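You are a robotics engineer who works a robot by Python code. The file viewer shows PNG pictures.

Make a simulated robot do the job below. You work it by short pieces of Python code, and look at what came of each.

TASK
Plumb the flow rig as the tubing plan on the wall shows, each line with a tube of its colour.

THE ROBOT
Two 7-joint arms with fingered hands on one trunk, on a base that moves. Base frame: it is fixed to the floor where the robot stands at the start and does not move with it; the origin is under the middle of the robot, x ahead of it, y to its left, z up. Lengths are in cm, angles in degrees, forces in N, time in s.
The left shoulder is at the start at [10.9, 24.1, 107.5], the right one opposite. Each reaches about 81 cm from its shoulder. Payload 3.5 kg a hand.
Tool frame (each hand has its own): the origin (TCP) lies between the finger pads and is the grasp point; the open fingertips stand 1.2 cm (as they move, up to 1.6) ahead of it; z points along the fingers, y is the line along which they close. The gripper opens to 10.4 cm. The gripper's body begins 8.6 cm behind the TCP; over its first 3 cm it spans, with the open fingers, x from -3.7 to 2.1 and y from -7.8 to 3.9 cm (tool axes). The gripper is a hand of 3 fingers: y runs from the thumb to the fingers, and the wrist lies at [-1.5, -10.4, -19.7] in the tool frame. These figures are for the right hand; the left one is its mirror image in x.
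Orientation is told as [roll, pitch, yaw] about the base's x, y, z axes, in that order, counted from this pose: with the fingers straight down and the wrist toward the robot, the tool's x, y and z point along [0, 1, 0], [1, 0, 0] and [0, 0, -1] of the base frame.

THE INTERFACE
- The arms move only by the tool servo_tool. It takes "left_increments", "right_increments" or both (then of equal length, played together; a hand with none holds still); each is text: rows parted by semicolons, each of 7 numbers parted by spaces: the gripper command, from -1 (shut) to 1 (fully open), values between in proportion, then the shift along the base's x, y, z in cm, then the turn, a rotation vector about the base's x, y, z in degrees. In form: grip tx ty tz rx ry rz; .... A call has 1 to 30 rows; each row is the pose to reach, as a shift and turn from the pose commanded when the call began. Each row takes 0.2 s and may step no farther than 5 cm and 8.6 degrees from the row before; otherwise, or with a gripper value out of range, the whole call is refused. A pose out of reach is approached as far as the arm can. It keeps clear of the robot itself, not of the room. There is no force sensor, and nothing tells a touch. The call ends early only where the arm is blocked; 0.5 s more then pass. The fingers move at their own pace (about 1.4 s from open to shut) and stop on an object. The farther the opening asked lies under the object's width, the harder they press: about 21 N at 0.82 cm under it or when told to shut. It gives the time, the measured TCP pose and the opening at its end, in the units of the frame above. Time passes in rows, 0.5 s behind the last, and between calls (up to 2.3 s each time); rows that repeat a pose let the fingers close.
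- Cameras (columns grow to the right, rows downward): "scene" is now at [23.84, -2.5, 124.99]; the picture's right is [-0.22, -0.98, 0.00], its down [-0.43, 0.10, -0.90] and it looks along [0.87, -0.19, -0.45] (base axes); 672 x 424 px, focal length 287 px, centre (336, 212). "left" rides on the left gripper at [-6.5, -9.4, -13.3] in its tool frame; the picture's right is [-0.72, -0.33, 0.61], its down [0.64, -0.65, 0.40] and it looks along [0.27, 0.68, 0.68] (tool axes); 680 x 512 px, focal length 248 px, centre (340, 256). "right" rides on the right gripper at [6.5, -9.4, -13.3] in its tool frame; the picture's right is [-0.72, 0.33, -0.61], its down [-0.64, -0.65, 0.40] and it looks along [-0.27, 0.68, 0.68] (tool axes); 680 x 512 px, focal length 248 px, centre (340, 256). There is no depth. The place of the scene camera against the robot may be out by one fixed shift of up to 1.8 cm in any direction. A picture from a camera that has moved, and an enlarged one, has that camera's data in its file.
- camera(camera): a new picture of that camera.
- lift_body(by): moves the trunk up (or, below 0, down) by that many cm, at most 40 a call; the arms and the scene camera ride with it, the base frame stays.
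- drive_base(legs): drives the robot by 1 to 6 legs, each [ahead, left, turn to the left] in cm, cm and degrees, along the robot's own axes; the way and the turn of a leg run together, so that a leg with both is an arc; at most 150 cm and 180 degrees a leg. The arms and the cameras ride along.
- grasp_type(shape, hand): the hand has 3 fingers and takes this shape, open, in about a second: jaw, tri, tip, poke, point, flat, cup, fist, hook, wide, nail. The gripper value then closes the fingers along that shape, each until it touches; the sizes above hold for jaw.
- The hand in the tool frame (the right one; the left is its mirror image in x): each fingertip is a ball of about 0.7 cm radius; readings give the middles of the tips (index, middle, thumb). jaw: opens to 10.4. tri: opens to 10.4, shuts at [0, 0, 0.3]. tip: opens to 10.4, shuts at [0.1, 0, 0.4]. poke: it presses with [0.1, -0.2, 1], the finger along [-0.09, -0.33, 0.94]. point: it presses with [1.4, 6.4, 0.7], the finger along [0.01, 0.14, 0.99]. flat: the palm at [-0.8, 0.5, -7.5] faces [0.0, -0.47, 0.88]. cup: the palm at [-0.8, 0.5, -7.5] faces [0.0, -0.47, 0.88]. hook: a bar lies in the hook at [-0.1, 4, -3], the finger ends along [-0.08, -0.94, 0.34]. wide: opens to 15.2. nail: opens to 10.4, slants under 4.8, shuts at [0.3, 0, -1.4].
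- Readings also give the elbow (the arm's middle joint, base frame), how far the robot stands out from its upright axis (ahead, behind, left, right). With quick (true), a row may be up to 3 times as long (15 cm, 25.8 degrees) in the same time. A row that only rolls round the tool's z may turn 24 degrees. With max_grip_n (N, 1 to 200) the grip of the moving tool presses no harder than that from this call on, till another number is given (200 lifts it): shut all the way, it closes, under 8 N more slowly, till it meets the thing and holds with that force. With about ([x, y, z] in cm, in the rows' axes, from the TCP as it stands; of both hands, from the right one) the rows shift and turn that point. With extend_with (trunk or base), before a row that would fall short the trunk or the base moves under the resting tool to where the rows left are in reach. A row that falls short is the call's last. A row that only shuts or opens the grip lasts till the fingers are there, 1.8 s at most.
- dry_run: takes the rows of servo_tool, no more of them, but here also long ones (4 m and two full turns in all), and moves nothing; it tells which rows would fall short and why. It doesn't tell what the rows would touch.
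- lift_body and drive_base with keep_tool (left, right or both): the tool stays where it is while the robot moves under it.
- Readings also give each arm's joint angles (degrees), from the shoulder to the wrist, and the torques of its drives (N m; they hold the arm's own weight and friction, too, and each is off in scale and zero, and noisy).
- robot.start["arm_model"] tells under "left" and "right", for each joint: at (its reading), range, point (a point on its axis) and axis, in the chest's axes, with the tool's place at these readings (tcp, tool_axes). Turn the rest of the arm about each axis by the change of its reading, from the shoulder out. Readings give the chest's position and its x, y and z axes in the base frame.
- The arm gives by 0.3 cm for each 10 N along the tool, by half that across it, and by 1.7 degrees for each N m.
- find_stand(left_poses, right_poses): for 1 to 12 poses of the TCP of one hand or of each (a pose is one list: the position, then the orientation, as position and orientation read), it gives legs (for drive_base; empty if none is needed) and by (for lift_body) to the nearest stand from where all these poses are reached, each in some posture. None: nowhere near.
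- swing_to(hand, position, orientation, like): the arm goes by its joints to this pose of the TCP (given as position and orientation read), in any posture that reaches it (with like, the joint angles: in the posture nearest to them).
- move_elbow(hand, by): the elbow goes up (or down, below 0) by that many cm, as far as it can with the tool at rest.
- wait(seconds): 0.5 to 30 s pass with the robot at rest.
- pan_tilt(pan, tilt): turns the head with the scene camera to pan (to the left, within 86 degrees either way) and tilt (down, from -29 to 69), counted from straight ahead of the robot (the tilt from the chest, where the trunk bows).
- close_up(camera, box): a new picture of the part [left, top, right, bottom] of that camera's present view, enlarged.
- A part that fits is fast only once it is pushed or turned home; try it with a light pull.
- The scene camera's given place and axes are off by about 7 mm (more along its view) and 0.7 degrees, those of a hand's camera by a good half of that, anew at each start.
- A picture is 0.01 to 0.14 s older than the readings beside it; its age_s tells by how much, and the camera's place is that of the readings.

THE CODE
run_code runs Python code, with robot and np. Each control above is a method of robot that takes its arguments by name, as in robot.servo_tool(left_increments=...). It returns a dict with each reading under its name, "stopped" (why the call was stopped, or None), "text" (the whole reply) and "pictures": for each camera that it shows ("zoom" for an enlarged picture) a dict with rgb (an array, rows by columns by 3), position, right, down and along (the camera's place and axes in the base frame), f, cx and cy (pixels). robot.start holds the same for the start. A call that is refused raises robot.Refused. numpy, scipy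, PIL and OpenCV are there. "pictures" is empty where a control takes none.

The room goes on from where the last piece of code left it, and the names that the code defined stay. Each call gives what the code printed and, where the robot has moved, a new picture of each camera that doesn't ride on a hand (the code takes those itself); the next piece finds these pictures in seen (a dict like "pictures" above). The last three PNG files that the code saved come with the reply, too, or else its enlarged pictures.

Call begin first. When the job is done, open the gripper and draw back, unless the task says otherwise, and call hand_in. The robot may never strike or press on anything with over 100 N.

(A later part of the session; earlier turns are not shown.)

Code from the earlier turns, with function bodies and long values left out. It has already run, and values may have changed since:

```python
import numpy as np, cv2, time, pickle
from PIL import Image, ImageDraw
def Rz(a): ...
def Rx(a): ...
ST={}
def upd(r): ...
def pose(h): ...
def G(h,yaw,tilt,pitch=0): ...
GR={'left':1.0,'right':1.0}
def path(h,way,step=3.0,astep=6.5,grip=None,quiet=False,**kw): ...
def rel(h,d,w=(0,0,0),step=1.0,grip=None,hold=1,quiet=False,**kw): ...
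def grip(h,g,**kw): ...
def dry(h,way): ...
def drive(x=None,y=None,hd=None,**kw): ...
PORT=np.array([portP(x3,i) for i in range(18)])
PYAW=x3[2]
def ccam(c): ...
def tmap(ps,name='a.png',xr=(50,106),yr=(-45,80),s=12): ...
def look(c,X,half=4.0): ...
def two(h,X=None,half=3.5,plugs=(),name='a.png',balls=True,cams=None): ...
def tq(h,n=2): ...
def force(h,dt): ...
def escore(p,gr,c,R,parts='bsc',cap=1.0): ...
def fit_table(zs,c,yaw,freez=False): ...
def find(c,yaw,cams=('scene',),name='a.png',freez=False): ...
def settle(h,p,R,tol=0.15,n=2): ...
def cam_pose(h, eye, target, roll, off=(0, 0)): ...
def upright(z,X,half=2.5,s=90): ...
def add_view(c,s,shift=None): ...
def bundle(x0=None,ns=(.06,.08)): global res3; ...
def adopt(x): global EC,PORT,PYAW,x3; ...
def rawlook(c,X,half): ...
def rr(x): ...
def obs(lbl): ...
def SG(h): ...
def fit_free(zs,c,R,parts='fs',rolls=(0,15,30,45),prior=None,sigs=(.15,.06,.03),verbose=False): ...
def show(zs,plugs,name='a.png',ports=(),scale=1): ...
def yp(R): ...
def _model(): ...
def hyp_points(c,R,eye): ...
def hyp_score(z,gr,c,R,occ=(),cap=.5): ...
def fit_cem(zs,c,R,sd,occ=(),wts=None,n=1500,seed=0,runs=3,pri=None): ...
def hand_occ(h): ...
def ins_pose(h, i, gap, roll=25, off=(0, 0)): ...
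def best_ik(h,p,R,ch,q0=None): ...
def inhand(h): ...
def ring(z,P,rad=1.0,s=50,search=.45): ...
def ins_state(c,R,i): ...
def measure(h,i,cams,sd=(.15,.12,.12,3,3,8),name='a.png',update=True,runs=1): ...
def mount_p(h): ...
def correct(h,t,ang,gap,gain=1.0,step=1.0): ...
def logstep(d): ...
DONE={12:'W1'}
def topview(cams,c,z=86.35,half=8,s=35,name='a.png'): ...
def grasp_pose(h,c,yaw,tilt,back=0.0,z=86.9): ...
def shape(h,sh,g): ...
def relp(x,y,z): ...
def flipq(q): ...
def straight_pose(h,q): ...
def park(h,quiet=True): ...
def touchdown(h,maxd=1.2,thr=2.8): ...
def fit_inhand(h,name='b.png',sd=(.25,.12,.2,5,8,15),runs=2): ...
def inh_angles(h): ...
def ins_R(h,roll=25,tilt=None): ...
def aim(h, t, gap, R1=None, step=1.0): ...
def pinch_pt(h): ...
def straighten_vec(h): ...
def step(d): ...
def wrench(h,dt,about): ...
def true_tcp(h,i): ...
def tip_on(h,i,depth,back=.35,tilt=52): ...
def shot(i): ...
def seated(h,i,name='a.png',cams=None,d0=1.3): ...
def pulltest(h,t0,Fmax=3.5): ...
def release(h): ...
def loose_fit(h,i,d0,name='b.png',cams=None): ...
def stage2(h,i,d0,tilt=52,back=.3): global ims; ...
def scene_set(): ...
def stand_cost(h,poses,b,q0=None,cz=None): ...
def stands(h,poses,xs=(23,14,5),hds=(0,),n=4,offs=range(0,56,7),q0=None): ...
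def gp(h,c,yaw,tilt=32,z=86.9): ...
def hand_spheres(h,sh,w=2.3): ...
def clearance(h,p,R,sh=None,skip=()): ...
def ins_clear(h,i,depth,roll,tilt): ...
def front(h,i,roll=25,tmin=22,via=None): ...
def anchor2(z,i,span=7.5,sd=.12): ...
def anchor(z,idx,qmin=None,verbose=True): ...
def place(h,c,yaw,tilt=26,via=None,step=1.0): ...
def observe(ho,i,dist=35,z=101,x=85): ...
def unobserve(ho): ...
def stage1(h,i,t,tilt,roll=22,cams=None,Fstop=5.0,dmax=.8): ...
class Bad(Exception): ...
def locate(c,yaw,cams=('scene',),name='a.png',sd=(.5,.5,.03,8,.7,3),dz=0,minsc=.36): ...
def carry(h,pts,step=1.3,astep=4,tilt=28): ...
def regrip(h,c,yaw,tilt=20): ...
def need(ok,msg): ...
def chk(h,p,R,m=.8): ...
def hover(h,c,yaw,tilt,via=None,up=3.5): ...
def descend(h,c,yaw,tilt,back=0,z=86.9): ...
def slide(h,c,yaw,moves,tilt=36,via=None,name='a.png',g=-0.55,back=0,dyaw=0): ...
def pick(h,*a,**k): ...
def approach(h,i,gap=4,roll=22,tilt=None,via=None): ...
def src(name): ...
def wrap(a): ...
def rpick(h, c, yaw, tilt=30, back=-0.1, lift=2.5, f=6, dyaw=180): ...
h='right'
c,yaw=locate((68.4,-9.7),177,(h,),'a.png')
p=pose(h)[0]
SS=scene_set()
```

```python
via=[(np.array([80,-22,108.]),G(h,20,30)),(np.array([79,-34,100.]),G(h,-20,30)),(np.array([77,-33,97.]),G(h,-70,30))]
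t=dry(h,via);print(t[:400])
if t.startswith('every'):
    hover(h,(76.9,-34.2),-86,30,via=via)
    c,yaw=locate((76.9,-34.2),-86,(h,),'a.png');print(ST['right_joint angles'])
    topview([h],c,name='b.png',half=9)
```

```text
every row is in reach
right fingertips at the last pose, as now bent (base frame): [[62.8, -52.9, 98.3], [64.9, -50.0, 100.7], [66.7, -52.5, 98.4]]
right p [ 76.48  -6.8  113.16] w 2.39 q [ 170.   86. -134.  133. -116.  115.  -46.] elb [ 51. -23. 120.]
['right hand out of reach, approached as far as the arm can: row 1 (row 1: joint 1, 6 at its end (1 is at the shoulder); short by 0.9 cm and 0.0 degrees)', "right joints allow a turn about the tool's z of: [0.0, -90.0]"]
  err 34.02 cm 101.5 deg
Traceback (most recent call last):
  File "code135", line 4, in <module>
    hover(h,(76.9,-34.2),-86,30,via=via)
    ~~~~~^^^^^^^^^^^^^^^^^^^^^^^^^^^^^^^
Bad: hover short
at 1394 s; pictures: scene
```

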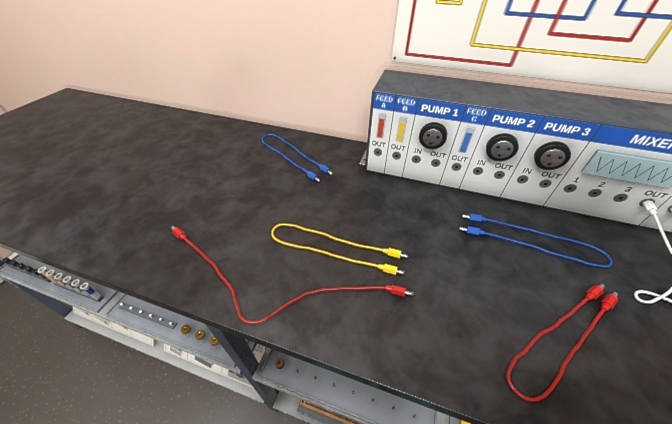

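```python
path(h,[(np.array([80,-8,111.]),G(h,50,36))]);
r=upd(robot.move_elbow(hand=h,by=-5));print(ST['right_joint angles'],ST['right_elbow'])
via=[(np.array([81,-24,104.]),G(h,35,32)),(np.array([79,-34,99.]),G(h,-20,30)),(np.array([77,-33,97.]),G(h,-70,30))]
for w in via:
    ok=path(h,[w])
    if not ok: break
```

```text
right p [ 80.16  -8.04 110.93] w 2.39 q [ 150.  108. -111.  125. -116.   82.  -93.] elb [ 44. -25. 111.]
["right joints allow a turn about the tool's z of: [300.0, -50.0]"]
  err 0.18 cm 0.5 deg
[166.6, 110.1, -122.5, 125.2, -118.5, 87.8, -96.1] [37.42, -35.51, 108.67]
right p [ 80.83 -24.33 104.01] w 2.39 q [ 145.  117. -110.  109. -126.   76. -104.] elb [ 40. -25. 108.]
["right joints allow a turn about the tool's z of: [140.0, -40.0]"]
  err 0.38 cm 0.4 deg
right p [ 79.01 -33.83  99.07] w 2.39 q [ 131.  104. -118.   99. -143.   95.  -48.] elb [ 44. -25. 113.]
["right joints allow a turn about the tool's z of: [250.0, -220.0]"]
  err 0.18 cm 0.4 deg
right p [ 77.23 -33.05  97.03] w 2.39 q [ 119.   77. -124.   69. -114.  111.   -4.] elb [ 56. -20. 119.]
["right joints allow a turn about the tool's z of: [190.0, -170.0]"]
  err 0.24 cm 0.3 deg
at 1403 s; pictures: scene
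```

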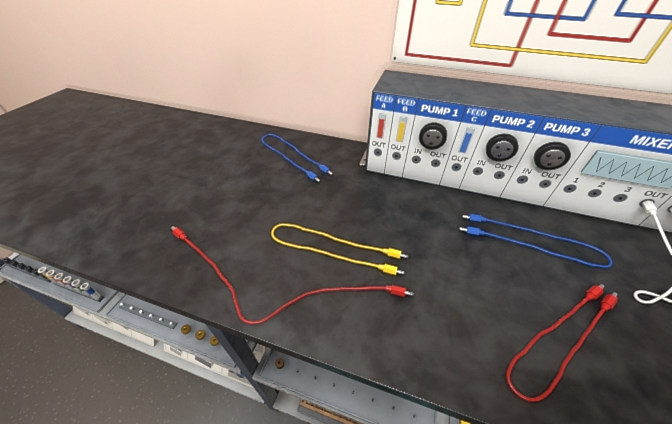

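```python
P,R=grasp_pose(h,(76.9,-34.2),-86,30)
print(dry(h,[(P+[0,4,3.5],R),(P+[0,0,2.5],R),(P,R)])[:300])
path(h,[(P+[0,1.5,4.5],G(h,-78,30))])
c,yaw=locate((76.9,-34.2),-86,(h,),'a.png');print(ST['right_joint angles'])
topview([h],c,name='b.png',half=9)
```

```text
every row is in reach
right fingertips at the last pose, as now bent (base frame): [[62.5, -53.6, 86.7], [65.3, -51.5, 89.1], [66.3, -54.3, 86.8]]
right p [ 76.79 -33.29  90.13] w 2.39 q [ 103.   70. -124.   55. -102.  102.    2.] elb [ 59. -18. 116.]
["right joints allow a turn about the tool's z of: [180.0, -100.0]"]
  err 0.21 cm 0.2 deg
plug [ 76.74 -34.23  86.74] yaw,pitch [-77.83  -2.82] score 0.39
[103.3, 69.8, -123.7, 55.4, -102.4, 101.6, 2.1]
at 1404 s; pictures: scene, a.png, b.png
```

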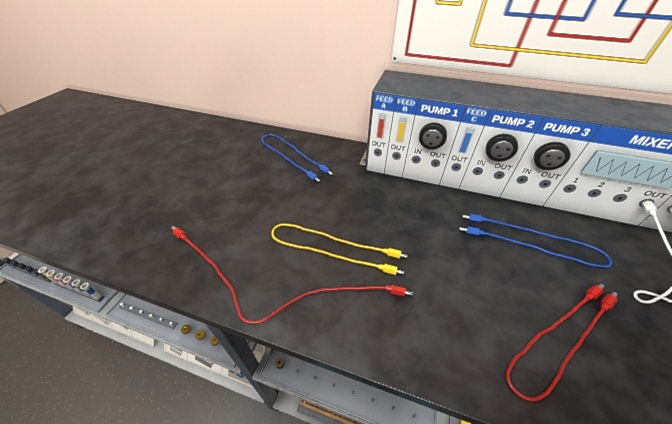

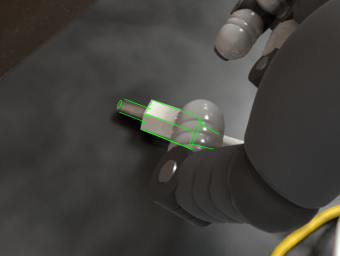

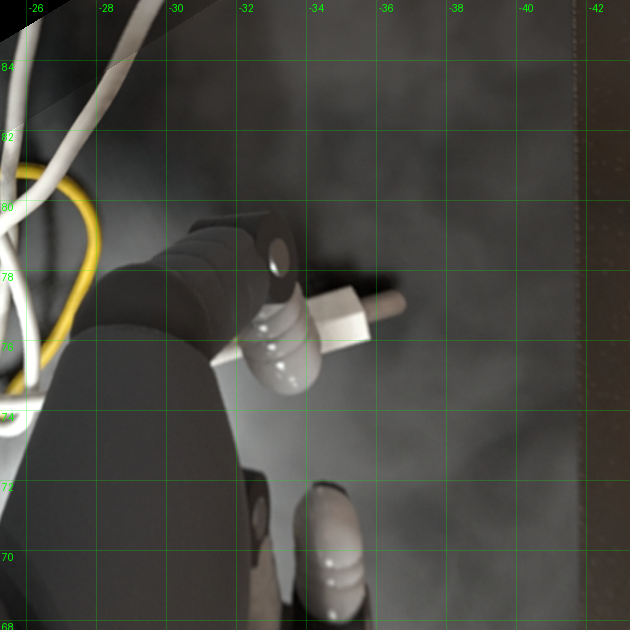

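```python
pick(h,(76.74,-34.23),-78)
grip(h,-1,max_grip_n=14,quiet=True);print(ST['right_joint angles'])
```

```text
plug [ 76.85 -34.21  86.73] yaw,pitch [-74.    -0.46] score 0.52
touch cmd 85.22 z 85.40 [ 0.13 -0.03  5.36]
dz -0.01 widths [1.05, 1.05, 1.05]
inhand [ 0.75 -0.1  -1.1 ] tilt 27.4 side -0.0 scores [np.float64(0.47), np.float64(0.47)] w 1.05
[102.3, 71.9, -122.2, 57.3, -105.6, 99.3, -0.3]
at 1420 s; pictures: scene, a.png, b.png
```

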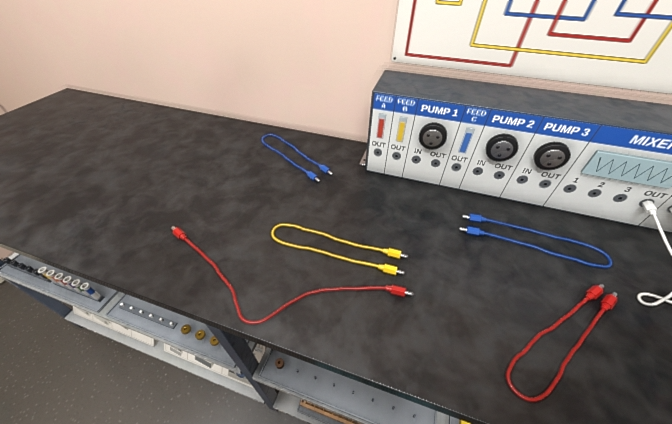

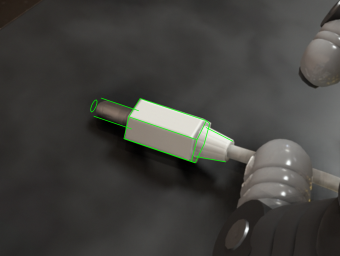

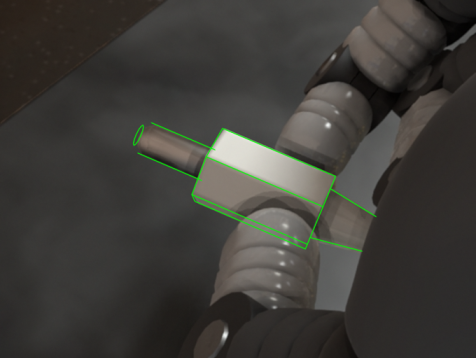

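```python
carry(h,[((79,-36.5,91.5),-45),((82,-38,92),-10)])
print(ST['right_joint angles'])
drive(22.5,10,0,keep_tool='right');print(ST['right_joint angles'],pose(h)[0])
drive(23,-6.5,0,keep_tool='right');print(ST['right_joint angles'],pose(h)[0],ST['right_width'])
fit_inhand(h)
```

```text
carry True w 0.9
[108.0, 96.1, -117.0, 80.1, -136.0, 64.2, -48.2]
base [21.96  9.95  0.1 ] None
[104.6, 52.8, -117.4, 84.4, -129.9, 79.7, -27.0] [ 82.95 -37.73  90.43]
base [23.18 -6.31  0.6 ] None
[101.5, 35.7, -112.1, 91.8, -125.2, 96.9, -10.2] [ 83.06 -37.22  90.44] 0.79
inhand [ 0.69 -0.19 -1.06] tilt 15.7 side 4.8 scores [np.float64(0.53), np.float64(0.53)] w 0.79
at 1434 s; pictures: scene, b.png
```

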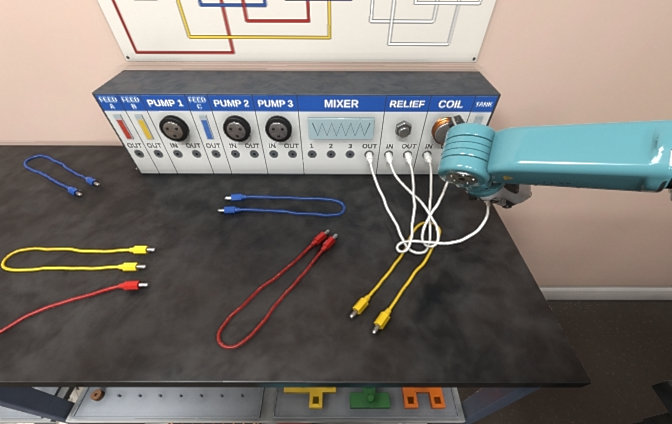

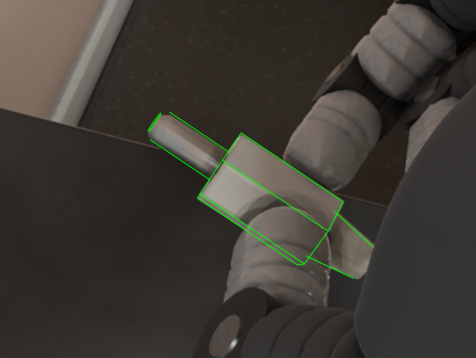

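```python
def front(h,i,roll=22,tmin=20,via=None,cams=None):
    tl=max(tmin,inh_angles(h)[0])
    approach(h,i,roll=roll,tilt=tl,via=via)
    t,ang=measure(h,i,cams or ('scene',h),sd=(.2,.15,.2,6,8,12),runs=2);tl=max(tmin,inh_angles(h)[0]);print(inh_angles(h),'clear',ins_clear(h,i,.7,roll,tl))
    return t,tl
print(observe('left',17,dist=37),ST['left_joint angles'])
t,tl=front(h,17,cams=('left',h))
```

```text
observer [ 84.7  -16.55 105.7 ] (7.76, 'cam-pump')
True [82.9, 16.4, -80.3, 67.4, -23.4, 36.7, -13.8]
q [98.4, 38.7, -101.8, 70.4, -109.8, 71.1, -46.5] w 0.79
tip [-4.03  0.12  0.12] ang [0.31 5.05] score 0.48 inhand [ 0.68 -0.24 -0.94] moved [ 0.02 -0.09 -0.1   1.29 -1.77 58.56]
(np.float64(15.365671758854333), np.float64(2.6186878436802865)) clear (0.45, 'tdip-plug16')
at 1447 s; pictures: scene, a.png
```

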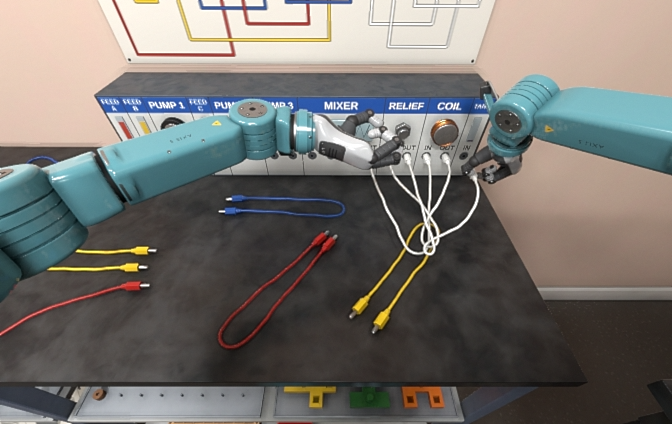

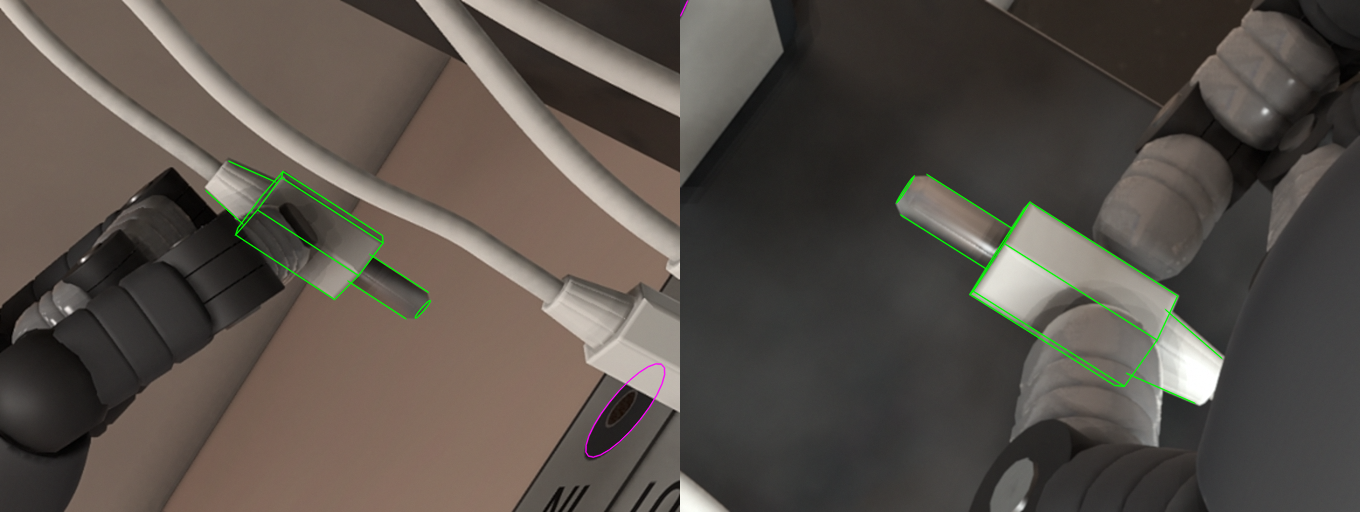

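```python
print(ins_clear(h,17,.7,26,20))
d=stage1(h,17,t,20,roll=25,cams=('left',h));print(d)
```

```text
(0.73, 'tdip-plug16')
tip [-1.79 -0.02 -0.04] ang [-1.26  4.9 ] score 0.49 inhand [ 0.66 -0.26 -0.95] moved [-0.02 -0.   -0.02 -0.22 -1.21 -2.11]
tip [-0.42 -0.07 -0.04] ang [-0.72  5.28] score 0.48 inhand [ 0.66 -0.28 -0.97] moved [-0.01  0.01 -0.03 -0.21 -0.61 -3.56]
0.05:[ 0.2 -0.2 -0.2] 0.20:[-0.3 -0.6 -0.6] 0.33:[-1.4 -0.1 -1.3] 0.38:[-2.1 -0.6 -1. ] 0.43:[-0.2 -0.3 -2.3] 0.60:[-2.8 -0.7 -1.6] 0.77:[-3.1 -1.4 -1.3] 0.94:[-5.  -0.9 -1.4]
tip [ 0.73  0.01 -0.1 ] ang [-1.56 -0.25] score 0.34 inhand [ 0.58 -0.21 -0.99] moved [-0.05  0.06  0.03  1.15  1.03  3.61]
(np.float64(19.52265921584703), np.float64(3.807546192757755)) 0.75
0.732858694619498
at 1462 s; pictures: scene, b.png, a.png
```

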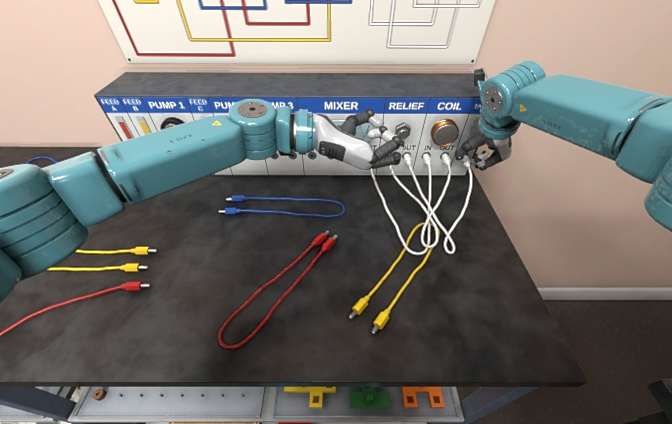

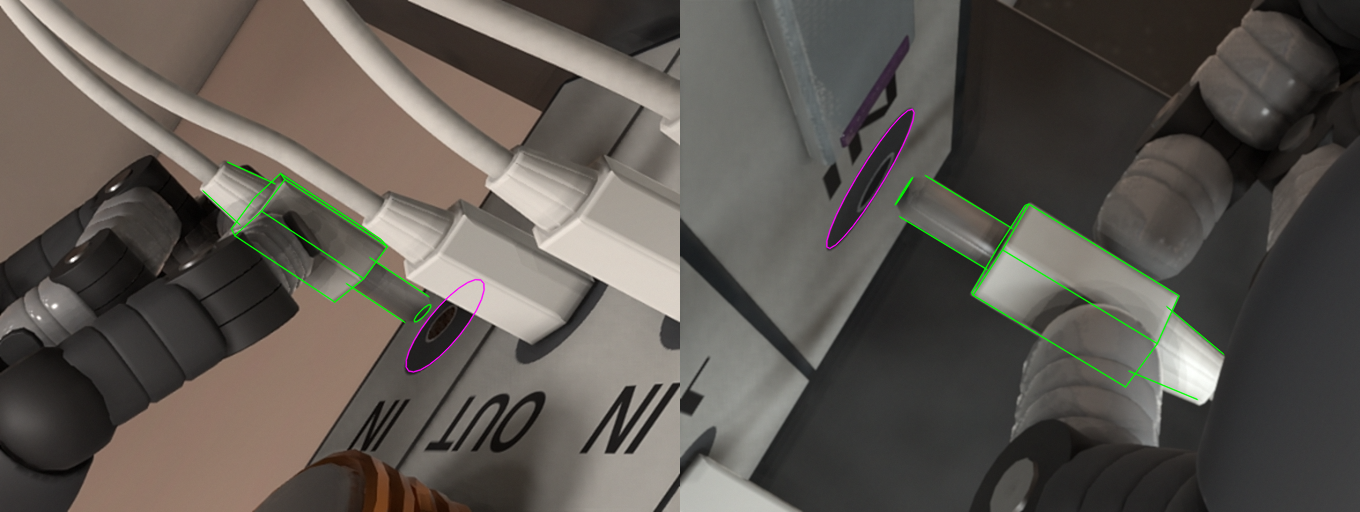

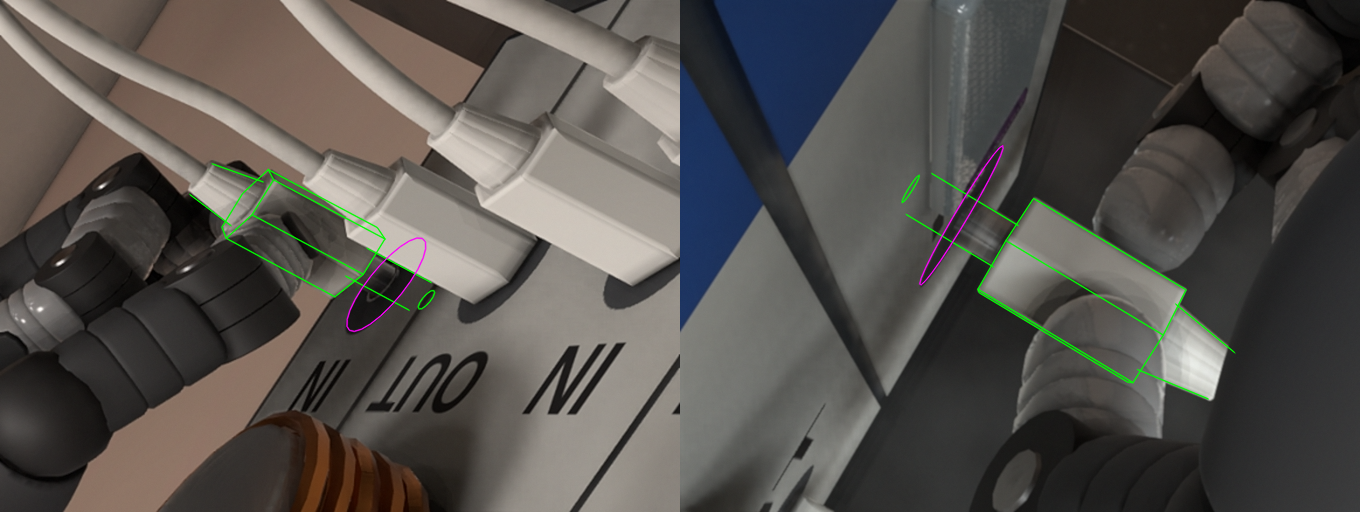

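```python
release(h); unobserve('left'); ok=stage2(h,17,.7)
print(ok)
if ok: DONE[17]='W3'
print(DONE)
```

```text
loose: depth 0.67 [-0.01 -0.01] [-2.41  0.81] score 0.45
off [ 0.06  0.03 -0.  ] [839, 0.155]
[-0.5 -1.1 -1. ] w0.84 0.84:[-3.5 -0.7 -0.2] 1.01:[-5.8 -2.3 -1.9] 1.18:[-7.1 -1.4 -1.6] 1.35:[-9.9 -0.5 -0.6] 1.52:[-8.8  0.3 -0.7] 1.69:[-8.8 -0.6 -2.1] 1.86:[-12.6   0.3  -0. ] 2.03:[-15.5   1.2  -0.3] w 0.89
pull [np.float64(-4.2), np.float64(-1.9), np.float64(-1.3), np.float64(3.2), np.float64(6.2)] back 1.15
port 17 depth 1.33 [-0.    0.01] [-0.71  0.37] score 0.37 [[839, 0.222]]
held True
True
{12: 'W1', 13: 'W2', 14: 'W3', 15: 'W1', 16: 'W2', 17: 'W3'}
at 1513 s; pictures: scene, b.png, c.png, a.png
```

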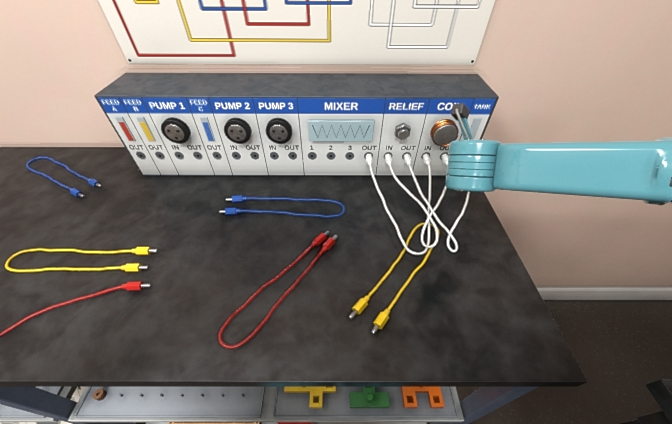

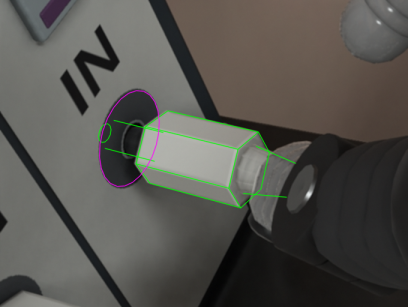

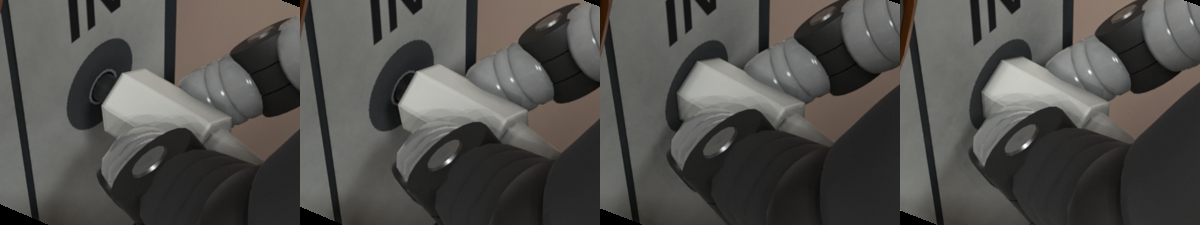

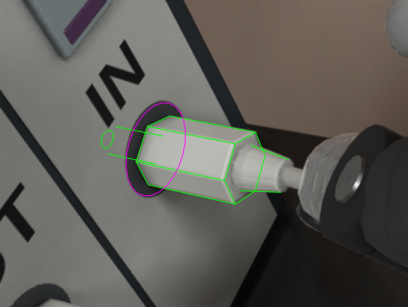

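```python
park('right')
upd(robot.pan_tilt(pan=0,tilt=5));z=ccam('scene');Image.fromarray(z['rgb']).save('c.png')
z=look('scene',[106,0,122],30);Image.fromarray(z['rgb']).resize((1008,636),Image.LANCZOS).save('a.png')
upd(robot.pan_tilt(pan=-70,tilt=40));z=ccam('scene');Image.fromarray(z['rgb']).save('b.png')
upd(robot.pan_tilt(pan=0,tilt=45))
hl='left'
def ins_poses(h,i):
    A=Rz(PYAW)[:,0];R=Rz(PYAW)@Rx(22*SG(h))@G(h,0,22);P=np.array([.32*SG(h),-.22,-1.43])
    return [(PORT[i]-A*10-R@P,G(h,0,26)),(PORT[i]-A*7-R@P,R),(PORT[i]-A*2.2-R@P,R),(PORT[i]-A*8+[0,0,4],G(h,0,52)),(PORT[i]-A*1.5,G(h,0,52))]
for i in(11,9,7,5):
    print('port',i)
    for b in[(x,-8,hd) for x in(23,15) for hd in(0,-15,-30,-45)]:
        cst,Q=stand_cost(hl,ins_poses(hl,i),b)
        if cst<100: print('  ',b,'%.2f'%cst,Q[0],Q[2])
```

```text
port 11
   (23, -8, -15) 0.15 [101, 0, -114, 58, -108, 100, -8] [98, 6, -105, 42, -104, 82, -24]
   (23, -8, -30) 0.62 [104, 26, -116, 84, -107, 104, 6] [103, 37, -109, 74, -105, 84, -8]
   (23, -8, -45) 0.78 [108, 52, -120, 103, -108, 107, 14] [110, 64, -115, 93, -108, 85, -2]
   (15, -8, -30) 0.04 [102, 21, -117, 60, -109, 96, -11] [98, 23, -107, 35, -101, 78, -32]
   (15, -8, -45) 0.30 [107, 49, -121, 83, -111, 100, -1] [106, 56, -114, 67, -104, 79, -19]
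port 9
   (23, -8, -15) 0.20 [104, 17, -116, 80, -111, 100, -3] [101, 23, -107, 63, -105, 80, -20]
   (23, -8, -30) 0.69 [107, 42, -119, 100, -112, 103, 7] [107, 51, -113, 86, -107, 82, -10]
   (23, -8, -45) 1.23 [112, 69, -124, 115, -116, 107, 11] [116, 79, -120, 101, -113, 84, -9]
   (15, -8, -30) 0.05 [106, 37, -119, 78, -113, 95, -8] [102, 40, -110, 55, -102, 76, -29]
   (15, -8, -45) 0.30 [111, 65, -124, 96, -118, 99, -3] [111, 69, -119, 76, -106, 77, -22]
port 7
   (23, -8, 0) 0.00 [103, 8, -116, 71, -115, 93, -14] [98, 6, -105, 40, -104, 75, -39]
   (23, -8, -15) 0.15 [107, 32, -118, 93, -116, 97, -3] [104, 37, -110, 73, -106, 77, -23]
   (23, -8, -30) 0.55 [111, 58, -123, 110, -119, 101, 2] [111, 65, -117, 92, -110, 78, -17]
   (15, -8, -15) 0.37 [103, 25, -118, 67, -115, 89, -19] [96, 17, -105, 25, -100, 72, -51]
   (15, -8, -30) 0.01 [109, 52, -122, 89, -119, 93, -11] [105, 53, -114, 63, -103, 72, -33]
   (15, -8, -45) 0.33 [116, 81, -126, 103, -127, 98, -11] [118, 81, -124, 79, -109, 75, -31]
port 5
   (23, -8, 0) 0.00 [105, 22, -118, 81, -119, 89, -16] [100, 19, -107, 50, -103, 72, -43]
   (23, -8, -15) 0.06 [109, 47, -122, 101, -122, 94, -8] [106, 49, -114, 77, -106, 72, -30]
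   (23, -8, -30) 0.55 [115, 75, -127, 115, -129, 99, -7] [117, 77, -123, 93, -112, 75, -27]
   (23, -8, -45) 3.27 [117, 108, -123, 124, -140, 105, -18] [126, 108, -119, 101, -123, 85, -37]
   (15, -8, -15) 0.03 [106, 38, -120, 76, -120, 85, -21] [98, 31, -108, 35, -98, 69, -53]
   (15, -8, -30) 0.13 [112, 66, -125, 94, -125, 89, -17] [108, 63, -118, 64, -102, 68, -41]
   (15, -8, -45) 1.20 [120, 97, -126, 105, -136, 95, -24] [125, 92, -127, 76, -113, 73, -43]
at 1522 s; pictures: scene, c.png, a.png, b.png
```

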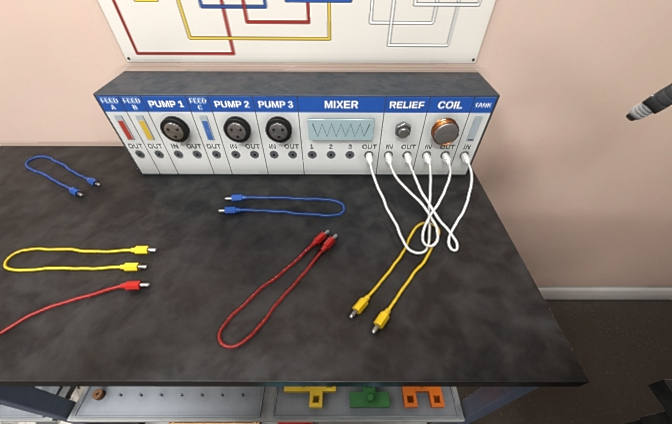

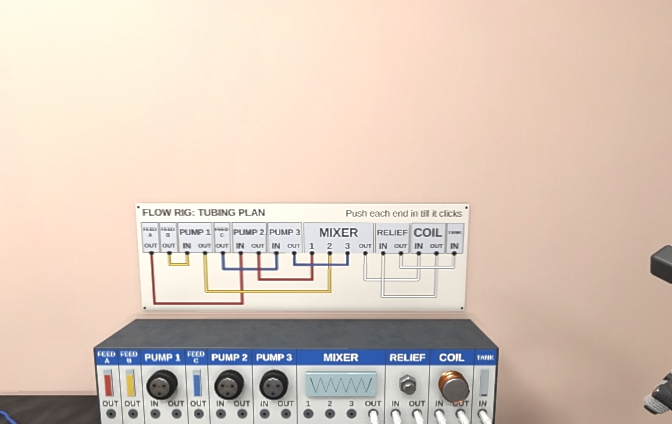

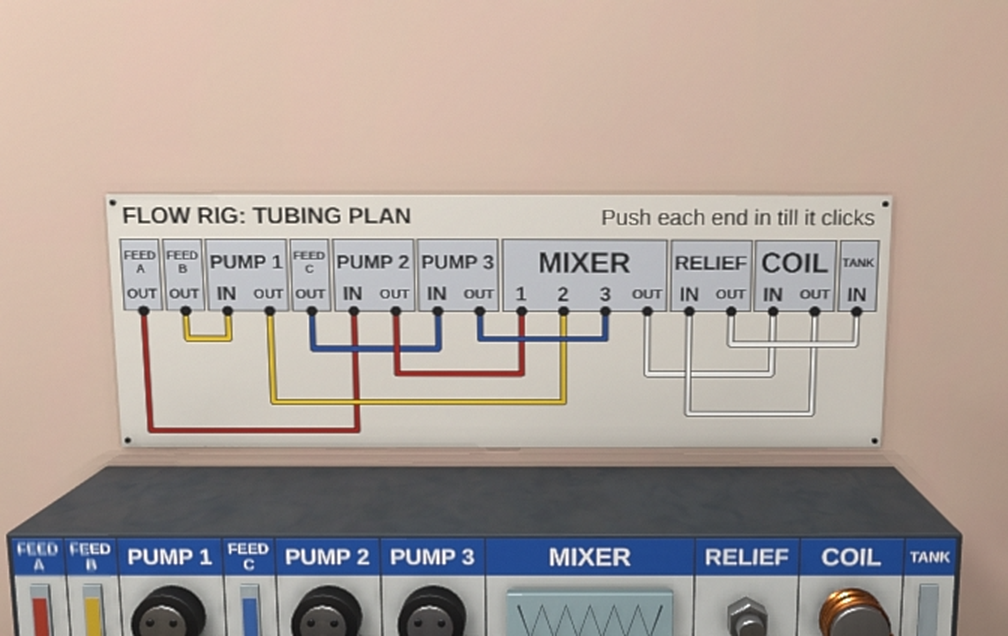

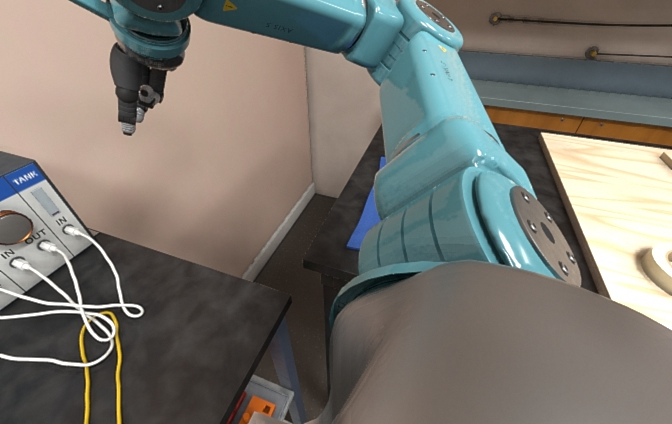

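```python
for c in((86,5),(86,15),(85,30),(72,15),(65,25)):
    for yaw in(20,35,50,65,80,95):
        best=min((stand_cost(hl,[gp(hl,c,yaw,30),gp(hl,c,yaw,30,z=92)],b)[0],b) for b in[(x,-8,hd) for x in(23,15) for hd in(0,-15,-30)])
        print(c,yaw,'%.2f'%best[0],best[1],end=' | ')
    print()
```

```text
(86, 5) 20 0.04 (15, -8, -15) | (86, 5) 35 0.38 (15, -8, -30) | (86, 5) 50 0.79 (15, -8, -30) | (86, 5) 65 0.81 (23, -8, -30) | (86, 5) 80 0.82 (23, -8, -30) | (86, 5) 95 1001.00 (23, -8, -30) | 
(86, 15) 20 0.00 (15, -8, -15) | (86, 15) 35 0.09 (15, -8, -15) | (86, 15) 50 0.41 (15, -8, -30) | (86, 15) 65 0.81 (23, -8, -30) | (86, 15) 80 0.81 (23, -8, -30) | (86, 15) 95 0.93 (23, -8, -30) | 
(85, 30) 20 0.00 (15, -8, -30) | (85, 30) 35 0.00 (15, -8, -15) | (85, 30) 50 0.08 (15, -8, -30) | (85, 30) 65 0.46 (15, -8, -30) | (85, 30) 80 0.81 (23, -8, -30) | (85, 30) 95 0.81 (23, -8, -30) | 
(72, 15) 20 0.28 (15, -8, 0) | (72, 15) 35 0.58 (15, -8, 0) | (72, 15) 50 0.81 (23, -8, -30) | (72, 15) 65 0.81 (15, -8, -30) | (72, 15) 80 0.81 (15, -8, -30) | (72, 15) 95 0.77 (23, -8, -30) | 
(65, 25) 20 0.32 (15, -8, 0) | (65, 25) 35 0.60 (15, -8, 0) | (65, 25) 50 0.81 (23, -8, 0) | (65, 25) 65 0.81 (23, -8, -15) | (65, 25) 80 0.81 (15, -8, -15) | (65, 25) 95 0.81 (15, -8, -15) |
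at 1522 s; pictures: none, as the robot has not moved
```

```python
h='left'
upd(robot.grasp_type(shape='poke',hand=h));print(ST['left_fingertips'],ST['left_width'],GR)
for yaw in(-30,-60,-90):
    stands(h,[gp(h,(58,7.7),yaw,15),gp(h,(55.5,21),yaw,15),gp(h,(58,7.7),yaw,15,z=97)],xs=(15,8,0),hds=(0,-15),n=2,offs=range(-14,28,7))
SS=scene_set();tmap(SS,'a.png',(48,106),(-30,80),11)
```

```text
[[-0.16, 0.49, 0.46], [0.82, -0.25, -4.07], [-1.07, 0.07, -3.91]] 0.0 {'left': -0.55, 'right': -0.6}
0.05 (0, -9, 0) [[105, 23, -120, 96, -124, 82, -31], [110, 45, -127, 109, -132, 74, -37], [117, 25, -115, 101, -114, 87, -38]]
0.05 (0, -2, 0) [[103, 11, -118, 88, -120, 84, -29], [109, 34, -125, 107, -128, 79, -30], [115, 14, -113, 93, -110, 90, -35]]
0.05 (0, -2, 0) [[105, 22, -120, 99, -133, 66, -49], [111, 45, -128, 112, -140, 59, -55], [118, 25, -116, 104, -119, 70, -57]]
0.05 (0, -9, 0) [[106, 34, -122, 104, -136, 63, -54], [112, 57, -129, 111, -141, 52, -65], [120, 37, -118, 109, -122, 67, -62]]
0.05 (0, -2, 0) [[106, 31, -122, 99, -133, 41, -79], [113, 52, -131, 107, -132, 31, -92], [121, 32, -122, 104, -115, 44, -88]]
0.05 (0, 5, 0) [[105, 19, -120, 94, -131, 45, -75], [110, 42, -127, 108, -137, 38, -80], [119, 21, -119, 98, -115, 47, -82]]
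at 1523 s; pictures: scene, a.png
```

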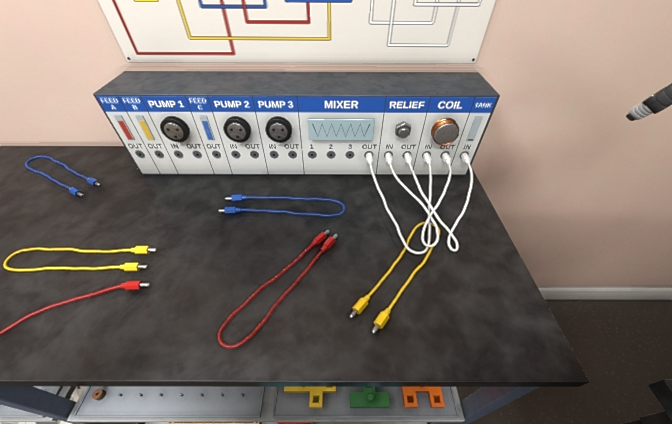

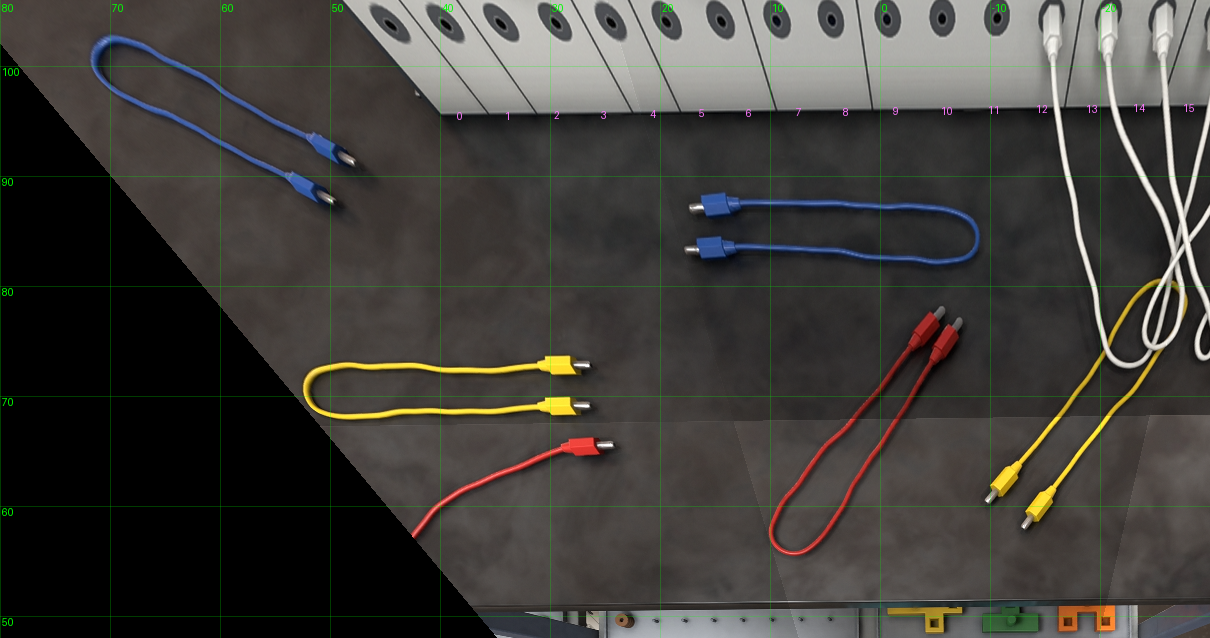

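```python
def poke_pose(h,c,yaw,tilt=15,z=86.8):
    R=G(h,yaw,tilt);f=np.array(ST[h+'_fingertips'][0]);return np.array([c[0],c[1],z])-R@f,R
drive(2,-3,0)
GR[h]=1
p,R=poke_pose(h,(58.2,7.4),-60)
path(h,[(p+[0,4,12],R),(p+[0,0,3],R)])
print(ST['left_fingertips'])
topview([h,'scene'],(58.2,7.4),half=8,s=35)
two(h,X=p,half=5,name='b.png')
```

```text
base [ 1.75 -2.56 -0.5 ] None
left p [57.92  7.77 89.9 ] w 0.0 q [ 101.   29. -109.  106. -134.   76.  -55.] elb [ 37.  33. 117.]
["left joints allow a turn about the tool's z of: [120.0, -270.0]"]
  err 0.16 cm 0.2 deg
[[-0.28, 0.0, 0.29], [0.91, -0.42, -4.68], [-0.57, -0.3, -4.12]]
at 1528 s; pictures: scene, a.png, b.png
```

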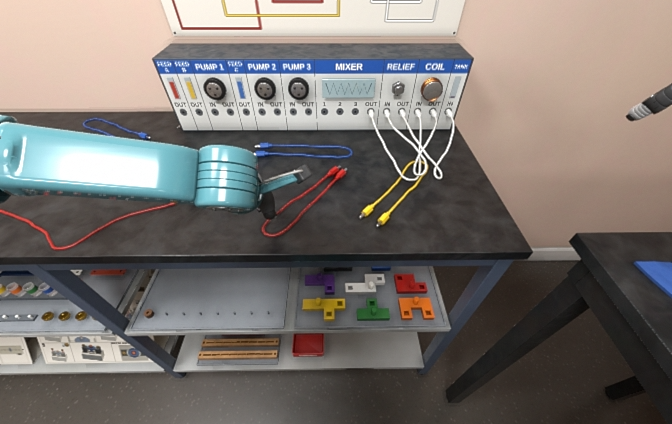

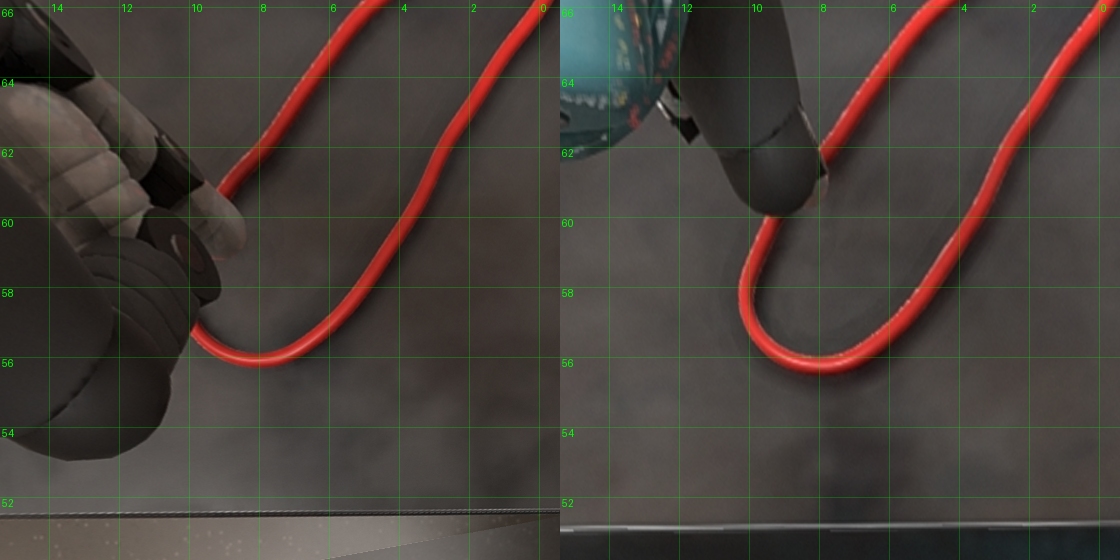

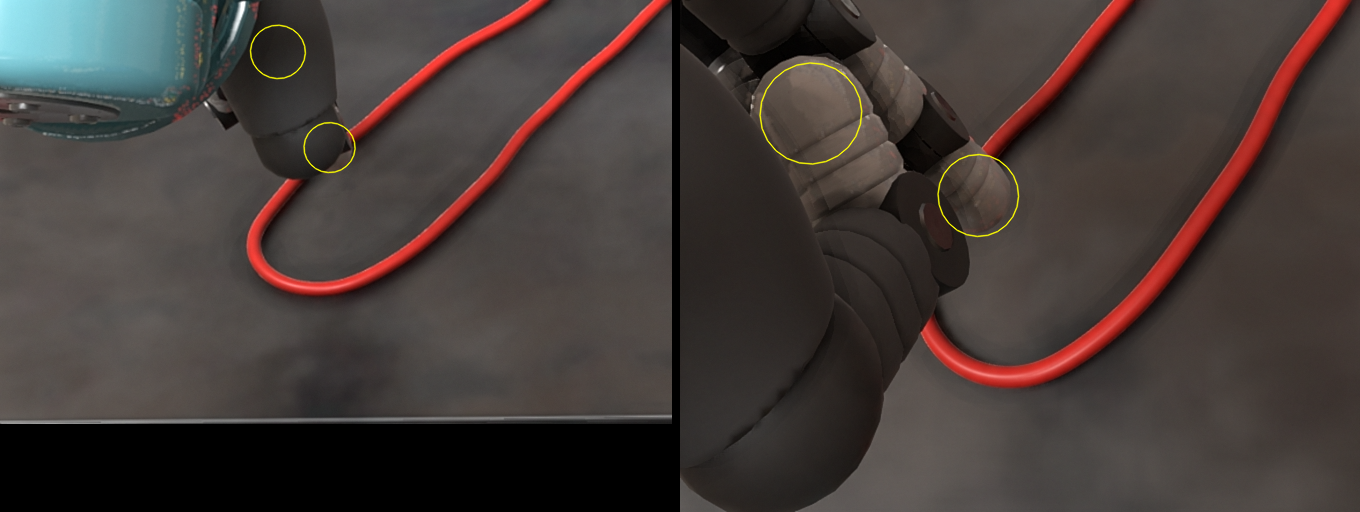

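```python
def hookdrag(h,c,pts,yaw,tilt=15,step=.8,yaws=None):
    p,R=poke_pose(h,c,yaw,tilt)
    path(h,[(p+[0,0,2.5],R)],quiet=True);need(np.linalg.norm(pose(h)[0]-p-[0,0,2.5])<1,'short')
    rel(h,p+[0,0,.6]-pose(h)[0],step=.7,quiet=True);z=touchdown(h,1.3,2.2);print('dz',z-p[2]);rel(h,[0,0,.14],quiet=True)
    t0=tq(h,3);c=np.array(c,float)
    for k,q in enumerate(pts):
        d=np.array([q[0]-c[0],q[1]-c[1],0]);y2=yaws[k] if yaws else yaw;n=max(1,int(np.ceil(np.linalg.norm(d)/8)))
        for j in range(n):
            r=rel(h,d/n,[0,0,(y2-yaw)/n],step=step,quiet=True);need(not r['stopped'],'stopped');print(np.round(pose(h)[0],2),np.round(force(h,tq(h,2)-t0),1))
        c=np.array(q,float);yaw=y2
    rel(h,-d/np.linalg.norm(d)*.6,quiet=True);rel(h,[0,0,3.5],quiet=True)
hookdrag(h,(58.2,7.5),[(56,14),(55.5,22)],-60)
path(h,[(pose(h)[0]+[2,14,12],pose(h)[1])],quiet=True)
SS=scene_set();tmap(SS,'a.png',(48,106),(-30,60),12)
```

```text
touch cmd 86.73 z 87.15 [ 3.28 -0.03  2.63]
dz 0.14235084300490541
[55.94 14.52 86.97] [-2.4  0.   1.5]
[55.74 18.28 87.13] [-3.4  0.7  3.8]
[55.43 22.17 87.  ] [-3.2  0.5  4.1]
left p [ 57.24  36.18 102.5 ] w 0.0 q [ 120.   74. -108.  108. -114.   63. -105.] elb [ 20.  49. 121.]
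["left joints allow a turn about the tool's z of: [40.0, -130.0]"]
  err 0.60 cm 0.1 deg
at 1552 s; pictures: scene, a.png
```

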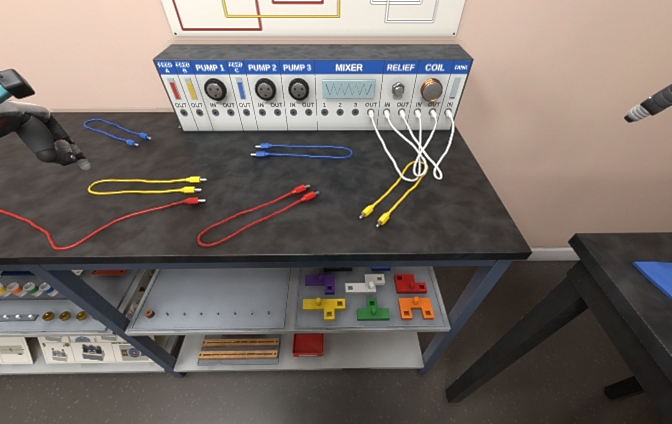

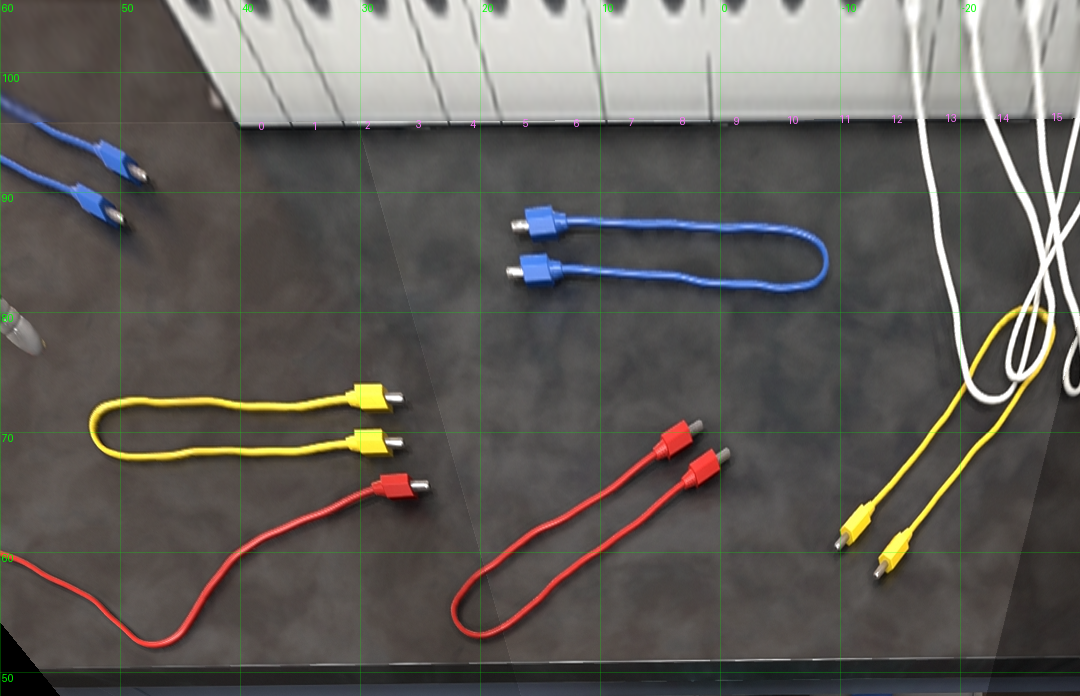

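```python
drive(20,-7,0)
for yaw in(-45,-60,-75): print(yaw,stand_cost(h,[gp(h,(84.5,-6.5),yaw,15),gp(h,(71,-9),yaw,15)],(20,-7,0)))
p,R=poke_pose(h,(84.6,-6.3),-60)
print(clearance(h,p,R,'tip'))
path(h,[(p+[-6,14,12],R),(p+[0,0,4],R)])
hookdrag(h,(84.6,-6.3),[(78,-8.7),(70.5,-9)],-60)
path(h,[(pose(h)[0]+[4,22,16],G(h,-50,25))],quiet=True);park(h)
SS=scene_set();tmap(SS,'a.png',(48,106),(-30,60),12)
```

```text
base [19.97 -6.95  0.4 ] None
-45 (np.float64(0.06357772466052786), [[99, -4, -116, 60, -119, 71, -53], [103, -2, -116, 93, -121, 86, -27]])
-60 (0, [[100, 2, -117, 68, -123, 62, -61], [104, 3, -118, 100, -128, 78, -36]])
-75 (0, [[101, 7, -117, 71, -123, 51, -74], [104, 9, -118, 104, -135, 69, -47]])
(8.09, 'ipip-panel')
left p [84.42 -6.03 91.25] w 0.0 q [ 100.    5. -106.   70. -125.   69.  -68.] elb [ 58.  17. 117.]
["left joints allow a turn about the tool's z of: [60.0, -40.0]"]
  err 0.23 cm 0.3 deg
touch cmd 86.82 z 87.09 [-0.11 -0.18  3.62]
dz 0.06233882293790316
[78.1  -8.25 87.01] [ 0.9  0.9 -1. ]
[70.58 -8.59 87.04] [ 4.1 -0.9  1.7]
at 1582 s; pictures: scene, a.png
```

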